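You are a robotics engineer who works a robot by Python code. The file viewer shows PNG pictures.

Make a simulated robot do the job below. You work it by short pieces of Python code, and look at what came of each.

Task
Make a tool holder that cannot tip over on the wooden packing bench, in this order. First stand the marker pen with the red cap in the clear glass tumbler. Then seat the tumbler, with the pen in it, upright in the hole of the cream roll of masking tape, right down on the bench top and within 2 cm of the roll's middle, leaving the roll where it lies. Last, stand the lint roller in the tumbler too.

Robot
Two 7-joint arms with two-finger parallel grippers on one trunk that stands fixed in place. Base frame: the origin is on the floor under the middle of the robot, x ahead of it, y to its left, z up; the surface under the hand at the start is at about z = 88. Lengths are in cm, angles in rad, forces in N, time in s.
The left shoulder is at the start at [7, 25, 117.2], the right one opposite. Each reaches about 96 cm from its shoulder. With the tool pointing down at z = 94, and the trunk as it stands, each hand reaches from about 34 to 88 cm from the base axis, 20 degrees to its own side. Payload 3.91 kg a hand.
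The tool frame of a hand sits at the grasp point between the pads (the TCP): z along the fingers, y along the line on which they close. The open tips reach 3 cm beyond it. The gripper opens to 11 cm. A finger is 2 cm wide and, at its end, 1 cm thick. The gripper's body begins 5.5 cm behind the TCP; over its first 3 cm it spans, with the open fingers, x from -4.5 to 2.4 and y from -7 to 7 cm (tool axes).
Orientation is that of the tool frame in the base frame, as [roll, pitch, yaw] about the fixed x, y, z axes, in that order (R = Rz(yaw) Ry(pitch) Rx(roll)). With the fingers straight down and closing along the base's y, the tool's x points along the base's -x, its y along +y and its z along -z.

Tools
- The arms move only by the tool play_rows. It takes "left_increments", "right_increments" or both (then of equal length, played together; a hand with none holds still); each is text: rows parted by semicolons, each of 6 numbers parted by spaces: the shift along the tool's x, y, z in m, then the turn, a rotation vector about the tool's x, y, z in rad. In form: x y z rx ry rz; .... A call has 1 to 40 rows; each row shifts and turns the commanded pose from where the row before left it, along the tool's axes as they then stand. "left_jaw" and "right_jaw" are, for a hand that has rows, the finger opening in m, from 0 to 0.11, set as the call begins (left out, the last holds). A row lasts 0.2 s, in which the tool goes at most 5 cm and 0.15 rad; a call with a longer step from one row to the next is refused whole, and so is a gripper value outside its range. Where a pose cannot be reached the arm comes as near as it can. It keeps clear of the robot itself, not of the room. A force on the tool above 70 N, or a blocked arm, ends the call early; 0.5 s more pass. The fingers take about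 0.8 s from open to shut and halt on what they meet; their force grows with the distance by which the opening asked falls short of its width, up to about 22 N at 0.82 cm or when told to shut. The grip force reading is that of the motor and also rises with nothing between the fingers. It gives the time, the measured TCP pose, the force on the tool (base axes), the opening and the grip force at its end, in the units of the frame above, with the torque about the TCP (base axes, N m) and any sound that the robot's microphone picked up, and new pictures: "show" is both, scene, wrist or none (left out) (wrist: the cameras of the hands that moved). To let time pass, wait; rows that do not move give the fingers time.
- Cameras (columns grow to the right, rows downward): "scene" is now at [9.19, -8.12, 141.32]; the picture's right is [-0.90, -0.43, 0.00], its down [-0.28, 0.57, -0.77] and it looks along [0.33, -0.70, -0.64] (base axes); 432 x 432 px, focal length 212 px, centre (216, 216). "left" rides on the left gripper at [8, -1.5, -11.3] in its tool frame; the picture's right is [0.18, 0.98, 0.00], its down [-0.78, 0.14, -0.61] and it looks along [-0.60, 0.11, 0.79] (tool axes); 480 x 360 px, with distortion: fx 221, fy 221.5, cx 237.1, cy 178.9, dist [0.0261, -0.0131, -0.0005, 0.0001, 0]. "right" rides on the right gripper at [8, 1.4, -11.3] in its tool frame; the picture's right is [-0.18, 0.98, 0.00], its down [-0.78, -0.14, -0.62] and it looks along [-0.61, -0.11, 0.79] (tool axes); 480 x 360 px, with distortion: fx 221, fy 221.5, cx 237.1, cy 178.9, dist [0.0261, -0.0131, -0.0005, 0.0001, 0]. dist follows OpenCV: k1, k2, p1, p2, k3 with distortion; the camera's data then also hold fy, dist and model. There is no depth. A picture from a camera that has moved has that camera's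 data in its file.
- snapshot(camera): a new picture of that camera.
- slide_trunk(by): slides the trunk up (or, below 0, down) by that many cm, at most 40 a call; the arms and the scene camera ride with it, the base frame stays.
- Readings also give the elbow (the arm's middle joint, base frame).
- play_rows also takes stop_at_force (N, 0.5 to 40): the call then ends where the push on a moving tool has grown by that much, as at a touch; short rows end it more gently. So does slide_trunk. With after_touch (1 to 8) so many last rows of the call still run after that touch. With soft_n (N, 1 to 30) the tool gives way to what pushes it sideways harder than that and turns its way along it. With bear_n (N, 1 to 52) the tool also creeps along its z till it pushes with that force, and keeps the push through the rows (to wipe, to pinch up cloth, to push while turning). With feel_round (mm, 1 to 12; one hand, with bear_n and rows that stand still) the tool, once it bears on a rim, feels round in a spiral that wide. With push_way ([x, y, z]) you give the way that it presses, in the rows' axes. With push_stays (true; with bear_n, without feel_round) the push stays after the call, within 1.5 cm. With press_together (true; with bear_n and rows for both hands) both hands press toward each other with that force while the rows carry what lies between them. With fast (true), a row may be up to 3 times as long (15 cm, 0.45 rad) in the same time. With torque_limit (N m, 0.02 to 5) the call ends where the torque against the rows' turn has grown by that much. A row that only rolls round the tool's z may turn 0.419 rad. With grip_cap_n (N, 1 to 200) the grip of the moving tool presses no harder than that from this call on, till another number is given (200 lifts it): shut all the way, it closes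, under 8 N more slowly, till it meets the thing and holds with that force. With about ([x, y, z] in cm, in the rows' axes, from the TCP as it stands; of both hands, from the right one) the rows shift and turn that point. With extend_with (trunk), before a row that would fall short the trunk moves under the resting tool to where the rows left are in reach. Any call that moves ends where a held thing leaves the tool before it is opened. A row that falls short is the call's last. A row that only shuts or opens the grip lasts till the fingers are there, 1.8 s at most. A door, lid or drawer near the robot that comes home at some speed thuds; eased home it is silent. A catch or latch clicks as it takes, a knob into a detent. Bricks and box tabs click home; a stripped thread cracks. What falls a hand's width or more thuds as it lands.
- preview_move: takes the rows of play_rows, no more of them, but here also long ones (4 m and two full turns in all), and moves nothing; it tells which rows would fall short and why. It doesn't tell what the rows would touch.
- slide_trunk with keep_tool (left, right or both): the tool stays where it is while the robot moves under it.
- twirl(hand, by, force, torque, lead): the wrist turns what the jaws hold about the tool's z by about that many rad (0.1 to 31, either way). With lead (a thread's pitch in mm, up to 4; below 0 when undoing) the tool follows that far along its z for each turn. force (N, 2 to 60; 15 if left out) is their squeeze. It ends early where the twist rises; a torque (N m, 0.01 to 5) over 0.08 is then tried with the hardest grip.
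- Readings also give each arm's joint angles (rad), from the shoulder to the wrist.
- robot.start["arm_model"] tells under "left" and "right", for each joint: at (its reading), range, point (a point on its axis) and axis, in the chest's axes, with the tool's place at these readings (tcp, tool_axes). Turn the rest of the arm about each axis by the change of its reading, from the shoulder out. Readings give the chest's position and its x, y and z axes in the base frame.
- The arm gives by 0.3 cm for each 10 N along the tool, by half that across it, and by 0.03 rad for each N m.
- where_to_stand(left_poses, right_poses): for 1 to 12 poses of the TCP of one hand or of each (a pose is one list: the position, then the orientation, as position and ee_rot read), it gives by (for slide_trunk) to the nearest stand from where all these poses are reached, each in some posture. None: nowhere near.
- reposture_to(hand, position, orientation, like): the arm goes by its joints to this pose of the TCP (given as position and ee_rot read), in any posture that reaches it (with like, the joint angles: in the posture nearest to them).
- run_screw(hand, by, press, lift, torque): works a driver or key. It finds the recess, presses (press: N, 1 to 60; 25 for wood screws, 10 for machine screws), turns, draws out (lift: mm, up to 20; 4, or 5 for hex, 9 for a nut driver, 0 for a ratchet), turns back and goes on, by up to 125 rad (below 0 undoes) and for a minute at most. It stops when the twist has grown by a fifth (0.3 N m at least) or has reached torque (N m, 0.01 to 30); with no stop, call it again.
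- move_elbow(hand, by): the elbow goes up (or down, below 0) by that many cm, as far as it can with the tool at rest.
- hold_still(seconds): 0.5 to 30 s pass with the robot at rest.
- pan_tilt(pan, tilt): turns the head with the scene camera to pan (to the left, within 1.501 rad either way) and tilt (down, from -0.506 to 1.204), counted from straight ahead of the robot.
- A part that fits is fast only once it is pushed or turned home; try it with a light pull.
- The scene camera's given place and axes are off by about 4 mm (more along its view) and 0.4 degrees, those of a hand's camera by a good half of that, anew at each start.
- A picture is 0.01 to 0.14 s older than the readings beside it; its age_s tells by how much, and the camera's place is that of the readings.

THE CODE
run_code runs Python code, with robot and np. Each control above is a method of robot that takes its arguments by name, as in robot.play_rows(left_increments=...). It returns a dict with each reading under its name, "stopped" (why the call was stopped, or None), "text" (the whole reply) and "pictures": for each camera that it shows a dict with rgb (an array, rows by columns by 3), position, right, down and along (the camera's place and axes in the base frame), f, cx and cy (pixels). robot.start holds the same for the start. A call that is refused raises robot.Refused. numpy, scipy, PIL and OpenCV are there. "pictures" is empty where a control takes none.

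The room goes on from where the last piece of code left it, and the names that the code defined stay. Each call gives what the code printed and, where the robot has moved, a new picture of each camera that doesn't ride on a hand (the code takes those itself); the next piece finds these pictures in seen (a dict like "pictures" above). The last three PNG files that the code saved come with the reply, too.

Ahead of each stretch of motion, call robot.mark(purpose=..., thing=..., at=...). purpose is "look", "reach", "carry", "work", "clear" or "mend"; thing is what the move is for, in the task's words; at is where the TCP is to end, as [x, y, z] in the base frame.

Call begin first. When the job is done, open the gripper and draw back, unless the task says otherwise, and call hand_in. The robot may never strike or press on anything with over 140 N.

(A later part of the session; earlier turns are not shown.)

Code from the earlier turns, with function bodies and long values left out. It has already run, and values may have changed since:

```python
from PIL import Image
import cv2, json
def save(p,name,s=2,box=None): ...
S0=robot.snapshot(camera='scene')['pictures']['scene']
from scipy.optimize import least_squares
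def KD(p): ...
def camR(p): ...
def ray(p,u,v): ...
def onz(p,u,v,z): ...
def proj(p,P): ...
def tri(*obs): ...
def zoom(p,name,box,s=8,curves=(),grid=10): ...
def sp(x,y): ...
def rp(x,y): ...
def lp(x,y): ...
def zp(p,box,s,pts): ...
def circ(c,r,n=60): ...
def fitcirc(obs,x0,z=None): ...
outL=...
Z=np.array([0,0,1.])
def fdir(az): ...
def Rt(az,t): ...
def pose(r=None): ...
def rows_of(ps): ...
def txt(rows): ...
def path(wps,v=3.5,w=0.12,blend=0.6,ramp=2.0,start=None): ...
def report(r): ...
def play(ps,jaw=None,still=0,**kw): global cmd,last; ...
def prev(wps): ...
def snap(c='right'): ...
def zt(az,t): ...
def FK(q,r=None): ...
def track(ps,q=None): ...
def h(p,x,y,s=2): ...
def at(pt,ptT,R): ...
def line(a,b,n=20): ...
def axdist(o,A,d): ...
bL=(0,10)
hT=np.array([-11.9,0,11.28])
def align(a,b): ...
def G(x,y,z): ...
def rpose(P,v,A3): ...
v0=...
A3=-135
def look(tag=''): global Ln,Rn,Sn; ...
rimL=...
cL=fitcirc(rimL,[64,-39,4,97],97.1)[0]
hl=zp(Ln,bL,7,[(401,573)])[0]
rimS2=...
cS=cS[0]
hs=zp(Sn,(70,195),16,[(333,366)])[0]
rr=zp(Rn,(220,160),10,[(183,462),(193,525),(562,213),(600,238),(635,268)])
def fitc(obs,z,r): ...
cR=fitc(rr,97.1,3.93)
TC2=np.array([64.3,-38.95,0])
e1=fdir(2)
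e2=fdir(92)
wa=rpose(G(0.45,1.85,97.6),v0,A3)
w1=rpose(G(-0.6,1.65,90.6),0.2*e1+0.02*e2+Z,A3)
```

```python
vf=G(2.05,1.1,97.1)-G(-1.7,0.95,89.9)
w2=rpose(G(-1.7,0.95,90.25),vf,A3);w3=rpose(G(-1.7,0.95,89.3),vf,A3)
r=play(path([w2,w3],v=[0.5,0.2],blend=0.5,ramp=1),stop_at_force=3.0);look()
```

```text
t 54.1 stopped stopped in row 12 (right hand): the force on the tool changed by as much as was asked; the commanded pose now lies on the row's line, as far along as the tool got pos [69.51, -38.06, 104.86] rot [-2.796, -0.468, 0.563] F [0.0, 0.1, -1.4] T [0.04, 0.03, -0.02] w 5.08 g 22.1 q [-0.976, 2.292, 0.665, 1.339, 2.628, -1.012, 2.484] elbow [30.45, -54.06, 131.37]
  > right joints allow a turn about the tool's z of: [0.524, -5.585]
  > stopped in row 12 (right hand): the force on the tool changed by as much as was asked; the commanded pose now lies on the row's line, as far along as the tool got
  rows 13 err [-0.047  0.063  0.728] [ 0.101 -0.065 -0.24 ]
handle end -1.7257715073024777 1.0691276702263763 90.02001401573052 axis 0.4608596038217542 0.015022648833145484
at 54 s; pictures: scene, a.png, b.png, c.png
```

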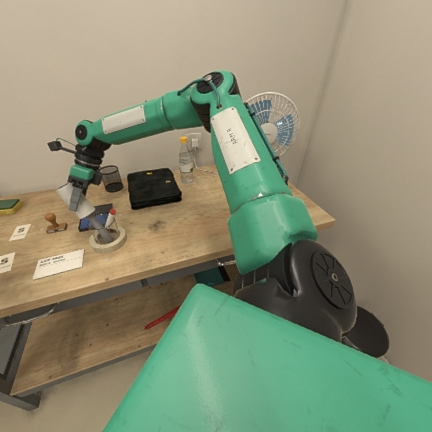

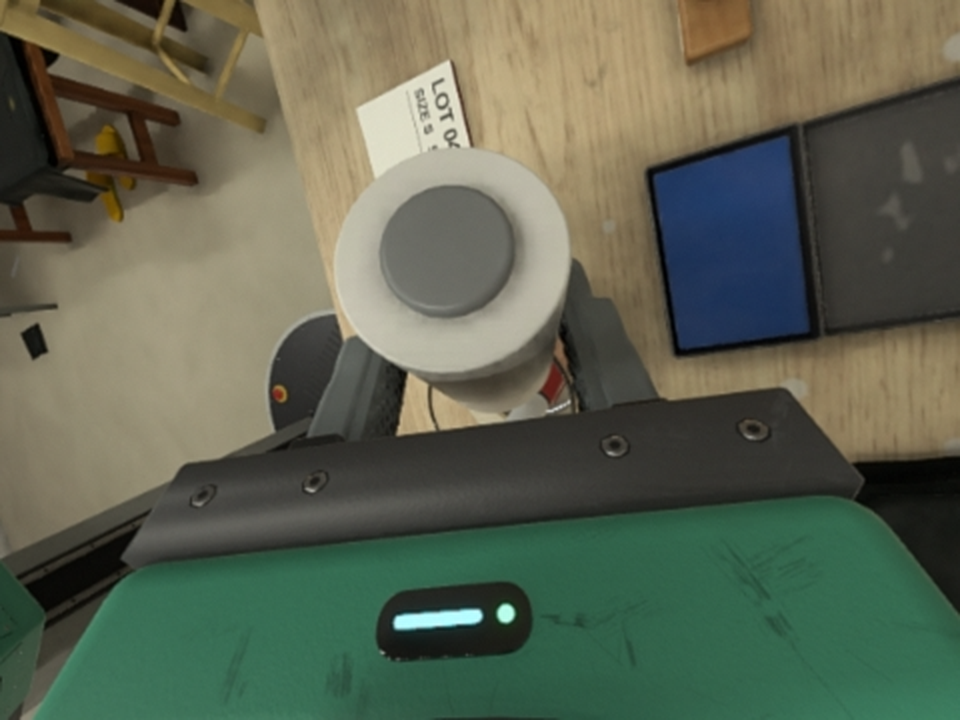

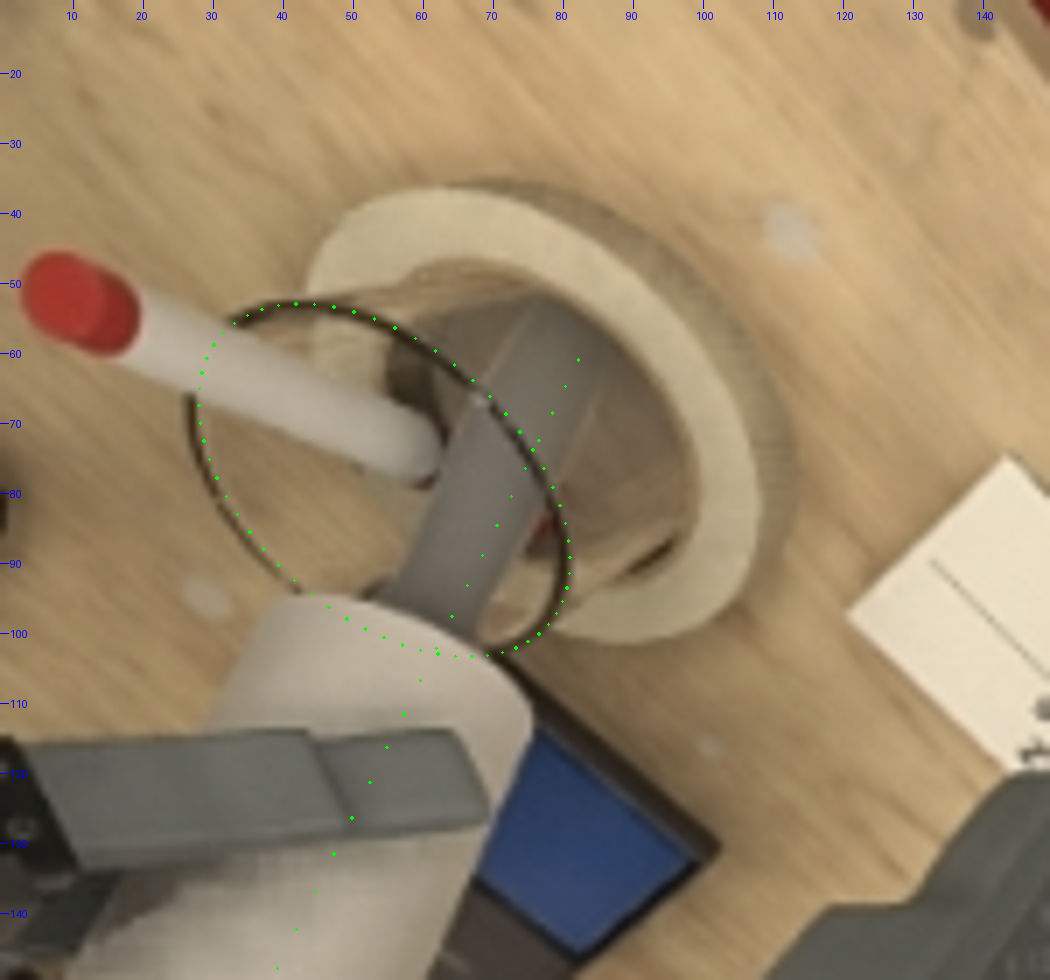

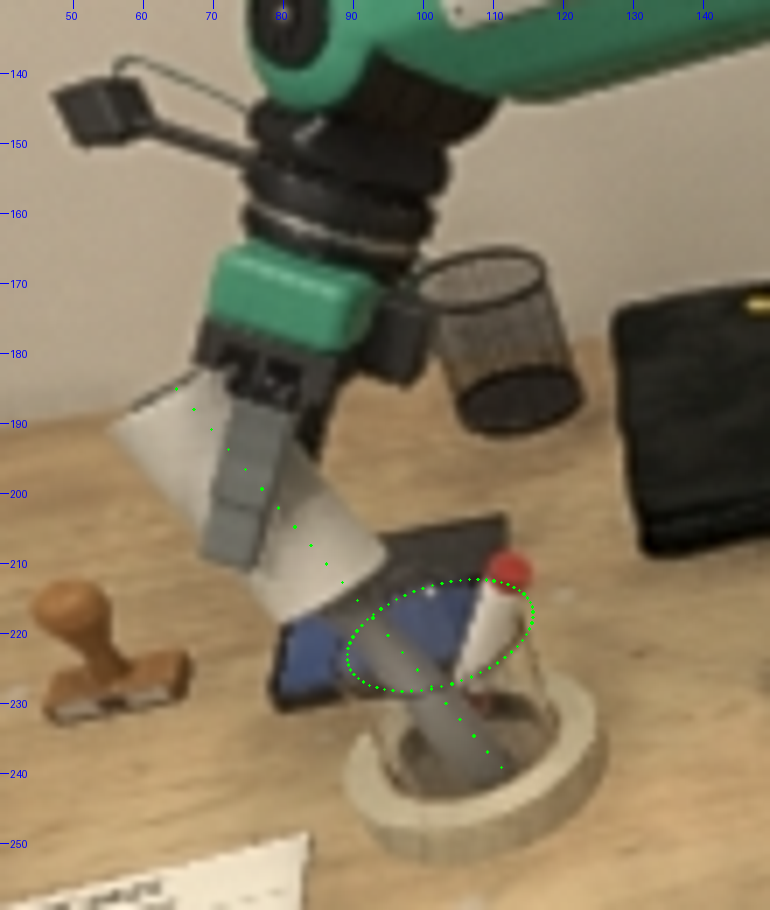

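```python
p,R=pose();back=p-11*R[:,2]+[0,0,3]
robot.mark(purpose='clear',thing='lint roller',at=back.tolist())
r=play([pose()],jaw=9.0,still=3);look()
```

```text
t 55.3 stopped None pos [69.55, -38.06, 104.87] rot [-2.794, -0.468, 0.563] F [0.0, 0.2, 0.5] T [0.01, 0.01, -0.01] w 9.0 g 0.1 q [-0.976, 2.292, 0.667, 1.337, 2.63, -1.014, 2.484] elbow [30.45, -54.06, 131.37]
  > right joints allow a turn about the tool's z of: [0.524, -5.585]
  rows 3 err [0.04 0.   0.01] [0.086 0.055 0.052]
handle end -1.6994736763803648 1.0843176088957975 90.03685349412616 axis 0.4616443921340362 0.01407100215294507
at 55 s; pictures: scene, a.png, b.png, c.png
```

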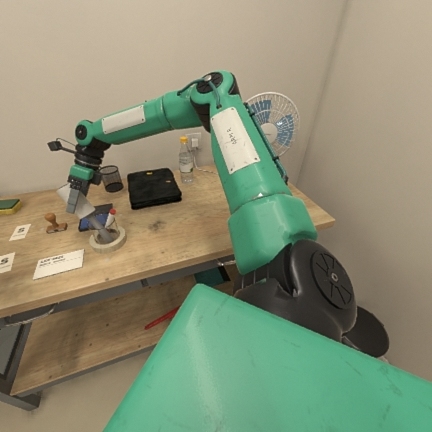

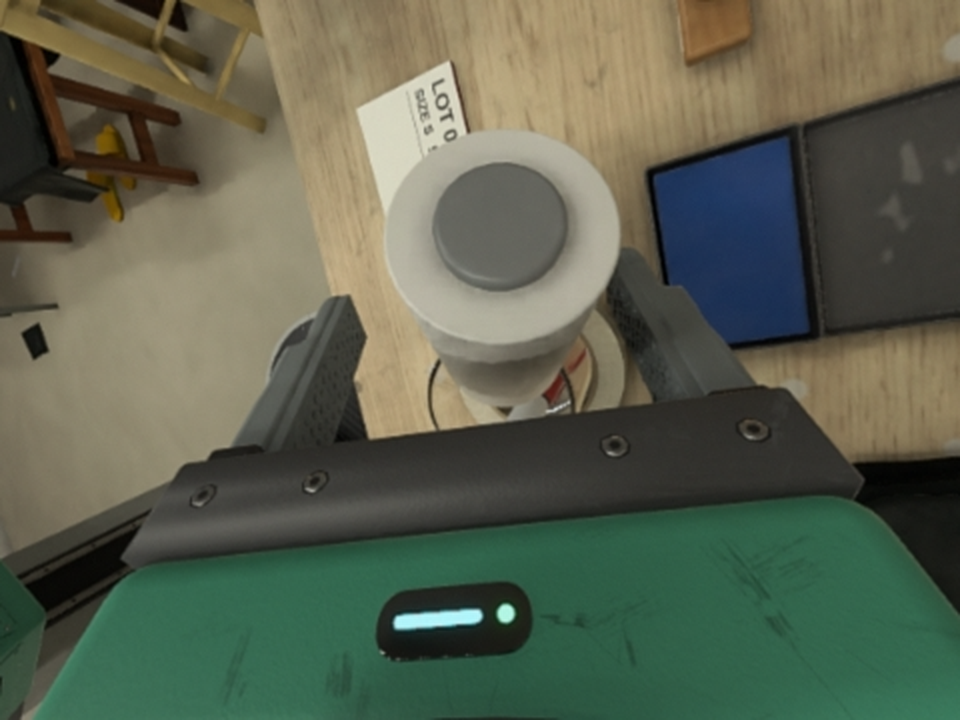

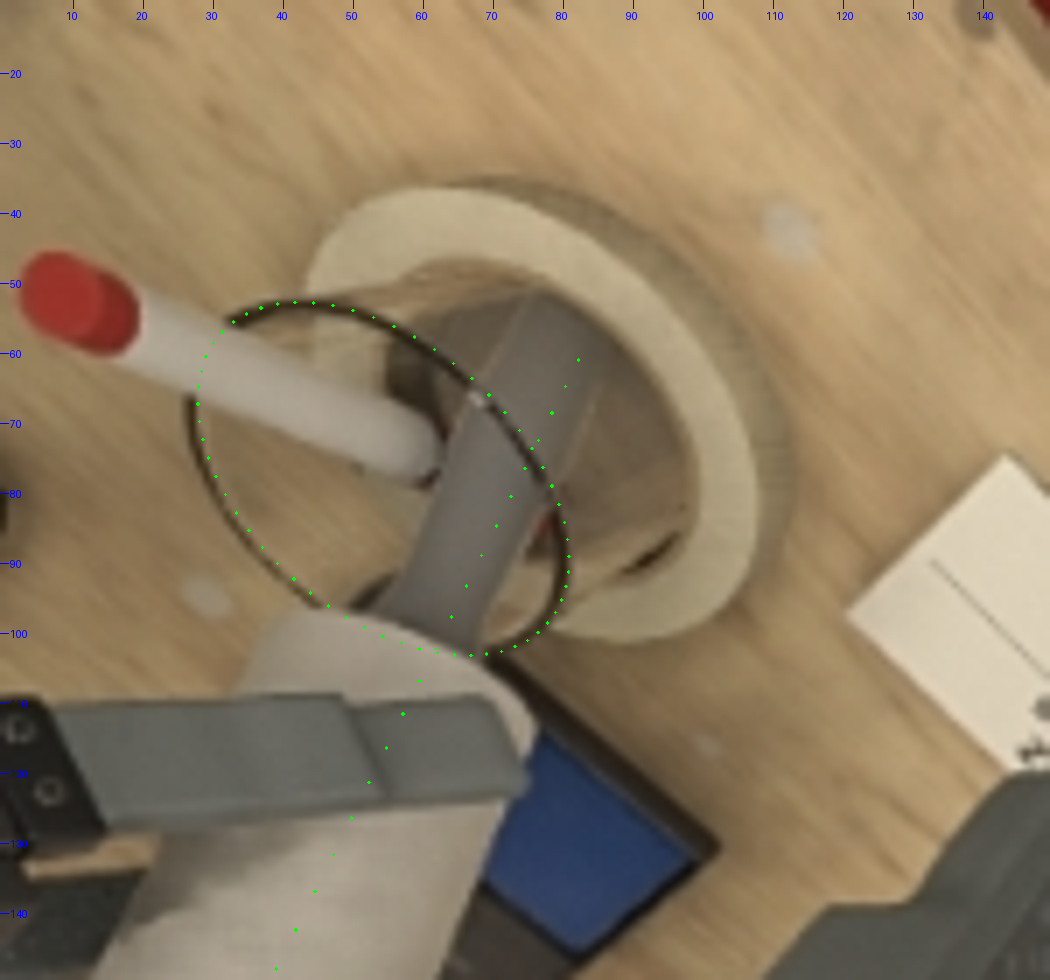

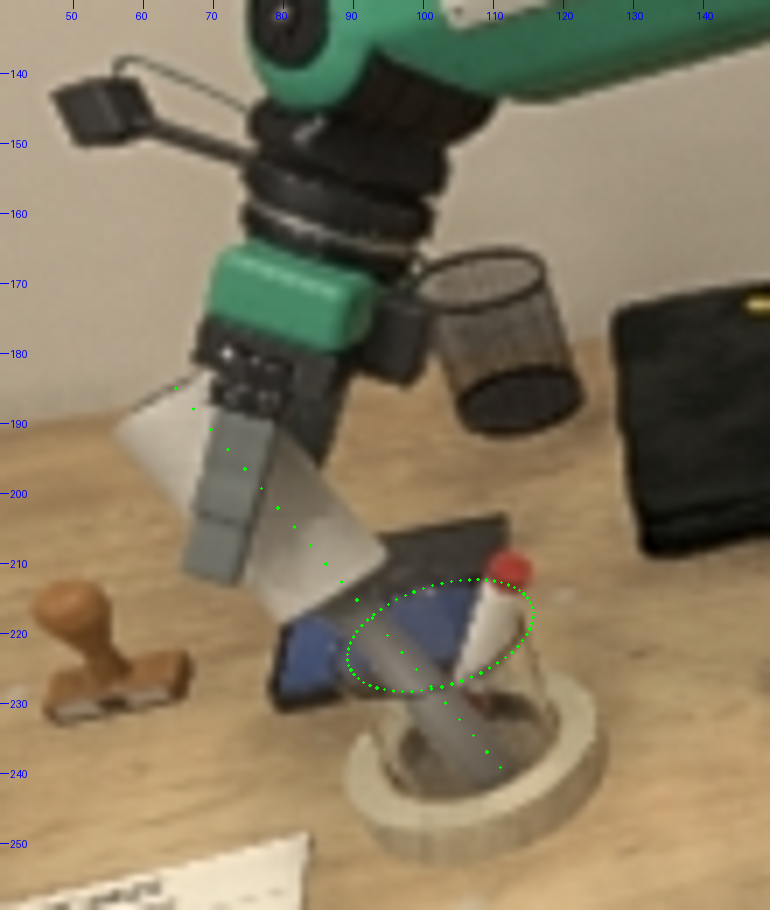

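```python
p,R=pose();back=p-16*R[:,2]+[0,0,1]
robot.mark(purpose='clear',thing='lint roller',at=back.tolist())
r=play(path([(back,R)],v=3.0),jaw=11)
Ra=snap();La=snap('left')
import time;time.sleep(3)
Rn=snap();Sn=snap('scene');Ln=snap('left')
save(Rn,'a.png',2);zoom(Ln,'b.png',(0,10,180,200),5)
A=Image.fromarray(S0['rgb']).crop((0,90,320,300)).resize((960,630),Image.LANCZOS);B=Image.fromarray(Sn['rgb']).crop((0,90,320,300)).resize((960,630),Image.LANCZOS)
C=Image.new('RGB',(960,1260));C.paste(A,(0,0));C.paste(B,(0,630));C.save('c.png')
print(np.abs(cv2.GaussianBlur(Ra['rgb'].astype(float),(5,5),0)-cv2.GaussianBlur(Rn['rgb'].astype(float),(5,5),0)).max())
```

```text
t 57.3 stopped None pos [66.69, -46.3, 119.38] rot [-2.791, -0.467, 0.566] F [-0.5, 0.9, 0.5] T [0.01, -0.01, 0.03] w 11.01 g 0.0 q [-0.754, 2.238, 0.656, 1.175, 2.627, -1.365, 2.478] elbow [25.79, -55.67, 134.99]
  > right joints allow a turn about the tool's z of: [0.524, -5.585]
  rows 8 err [-0.03  -0.009  0.084] [0.099 0.13  0.249]
7.55078125
at 57 s; pictures: scene, a.png, b.png, c.png
```

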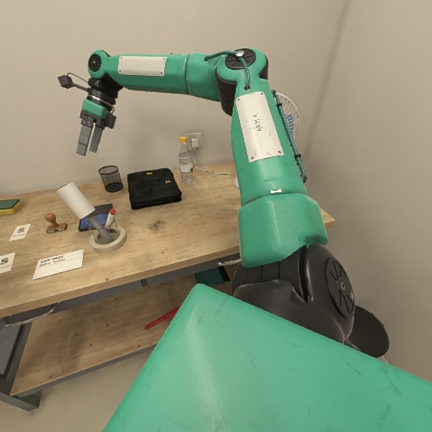

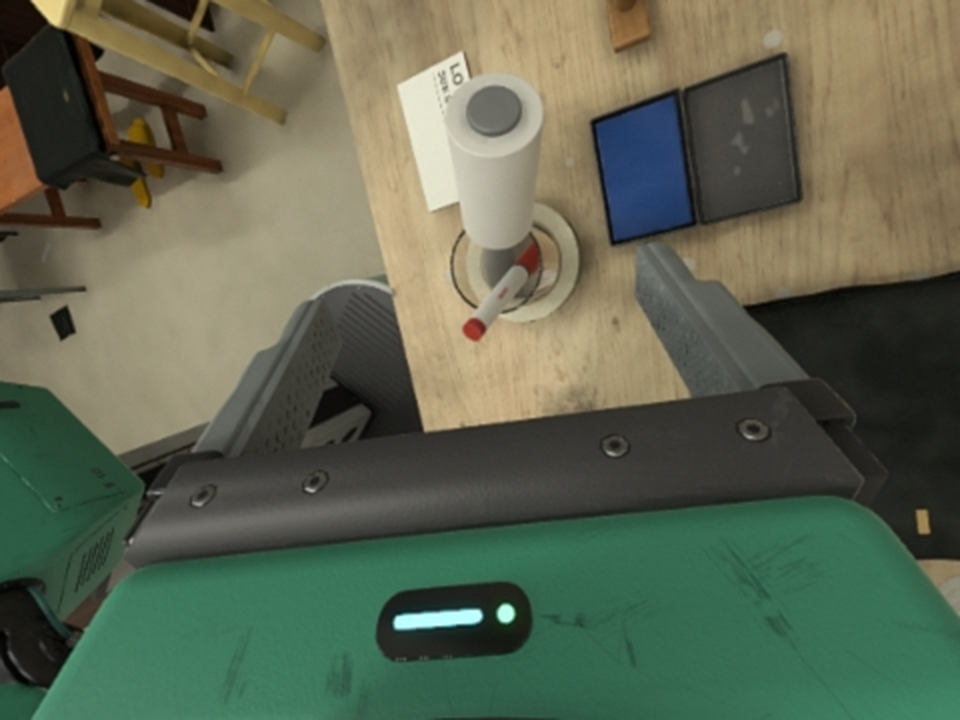

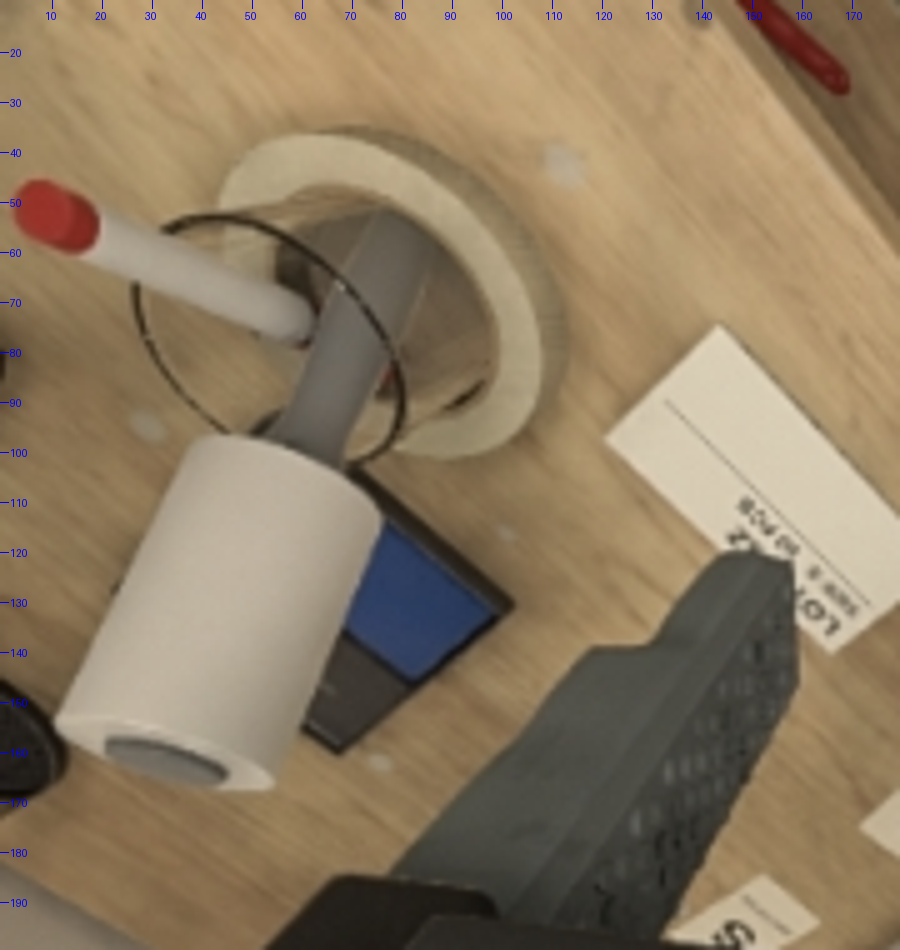

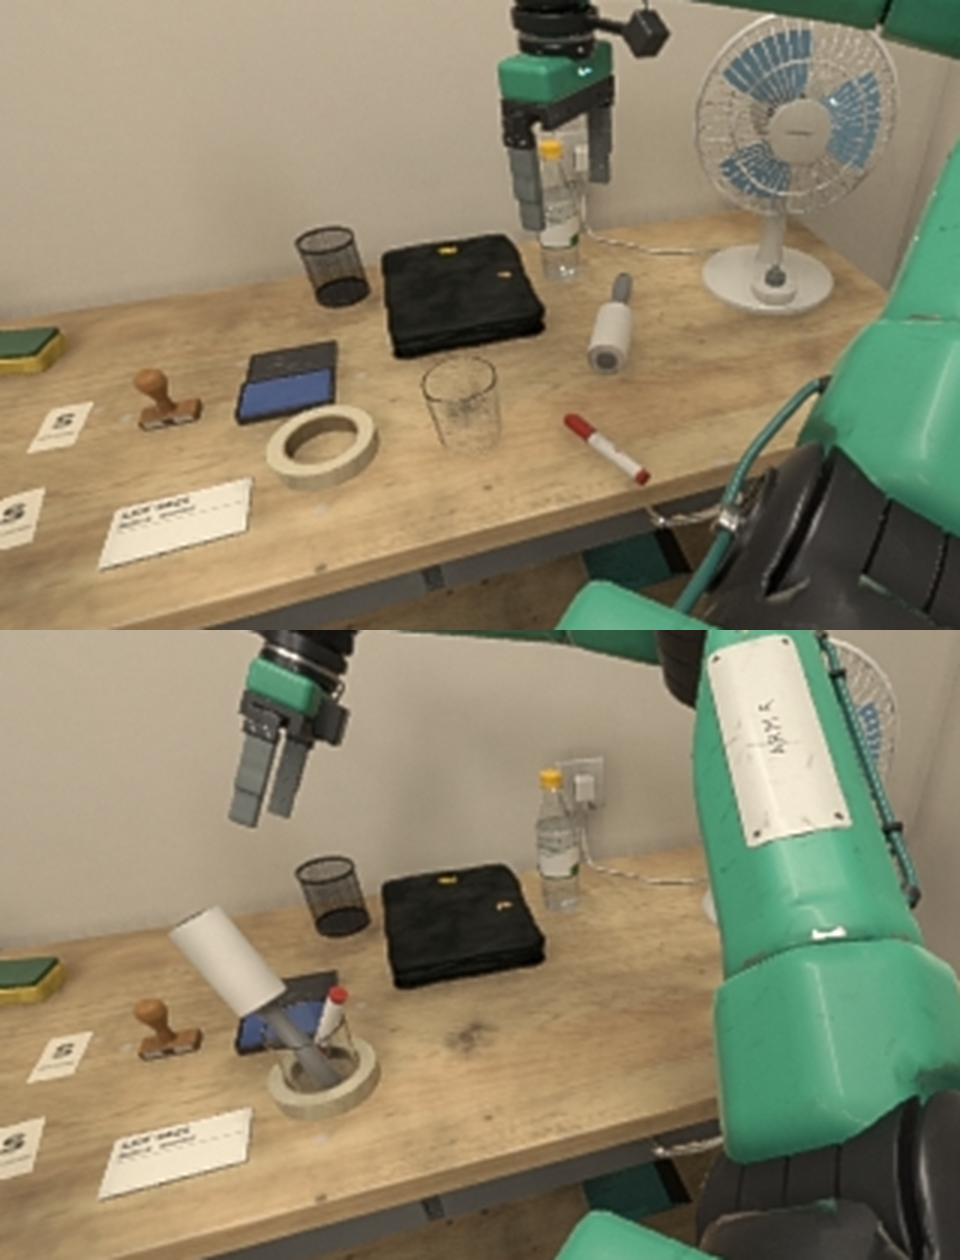

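```python
pt=tri(h(Rn,473,331),*zp(Ln,(0,10),5,[(43,210)]));rt=tri(h(Rn,494,109),*zp(Ln,(0,10),5,[(166,764)]))
print('pen top',pt,'roller top',rt)
v=rt[0]-G(-1.8,1.0,89.9);print('roller lean',np.degrees(np.arccos(v[2]/np.linalg.norm(v))),np.linalg.norm(v))
ro=zp(Ln,(0,10),5,[(220,190),(245,150),(310,133),(390,150),(470,205),(520,285),(541,360),(520,430),(455,457),(410,450)])
print('roll now',fitcirc(ro,[64,-39,5.6,0],90.65)[0],'start',fitcirc(outL,[64,-39,5.6,0],90.65)[0])
ri=zp(Ln,(0,10),5,[(165,232),(210,217),(270,228),(340,283),(385,350),(403,410),(385,450),(225,432),(165,370),(136,295)])
print('rim',fitcirc(ri,[64,-39,4,0],97.1))
```

```text
pen top (array([ 60.035, -41.317, 101.188]), [0.11, 0.11]) roller top (array([ 73.28 , -37.994, 108.369]), [0.0, 0.0])
roller lean 30.34904484839356 21.401619917464043
roll now [ 64.369 -39.097   5.623] start [ 64.606 -39.019   5.653]
rim (array([ 64.397, -39.158,   3.936]), np.float64(0.07275037822582858))
at 57 s; pictures: none, as the robot has not moved
```

Request:
hand_in()

```text
Handed in.
```

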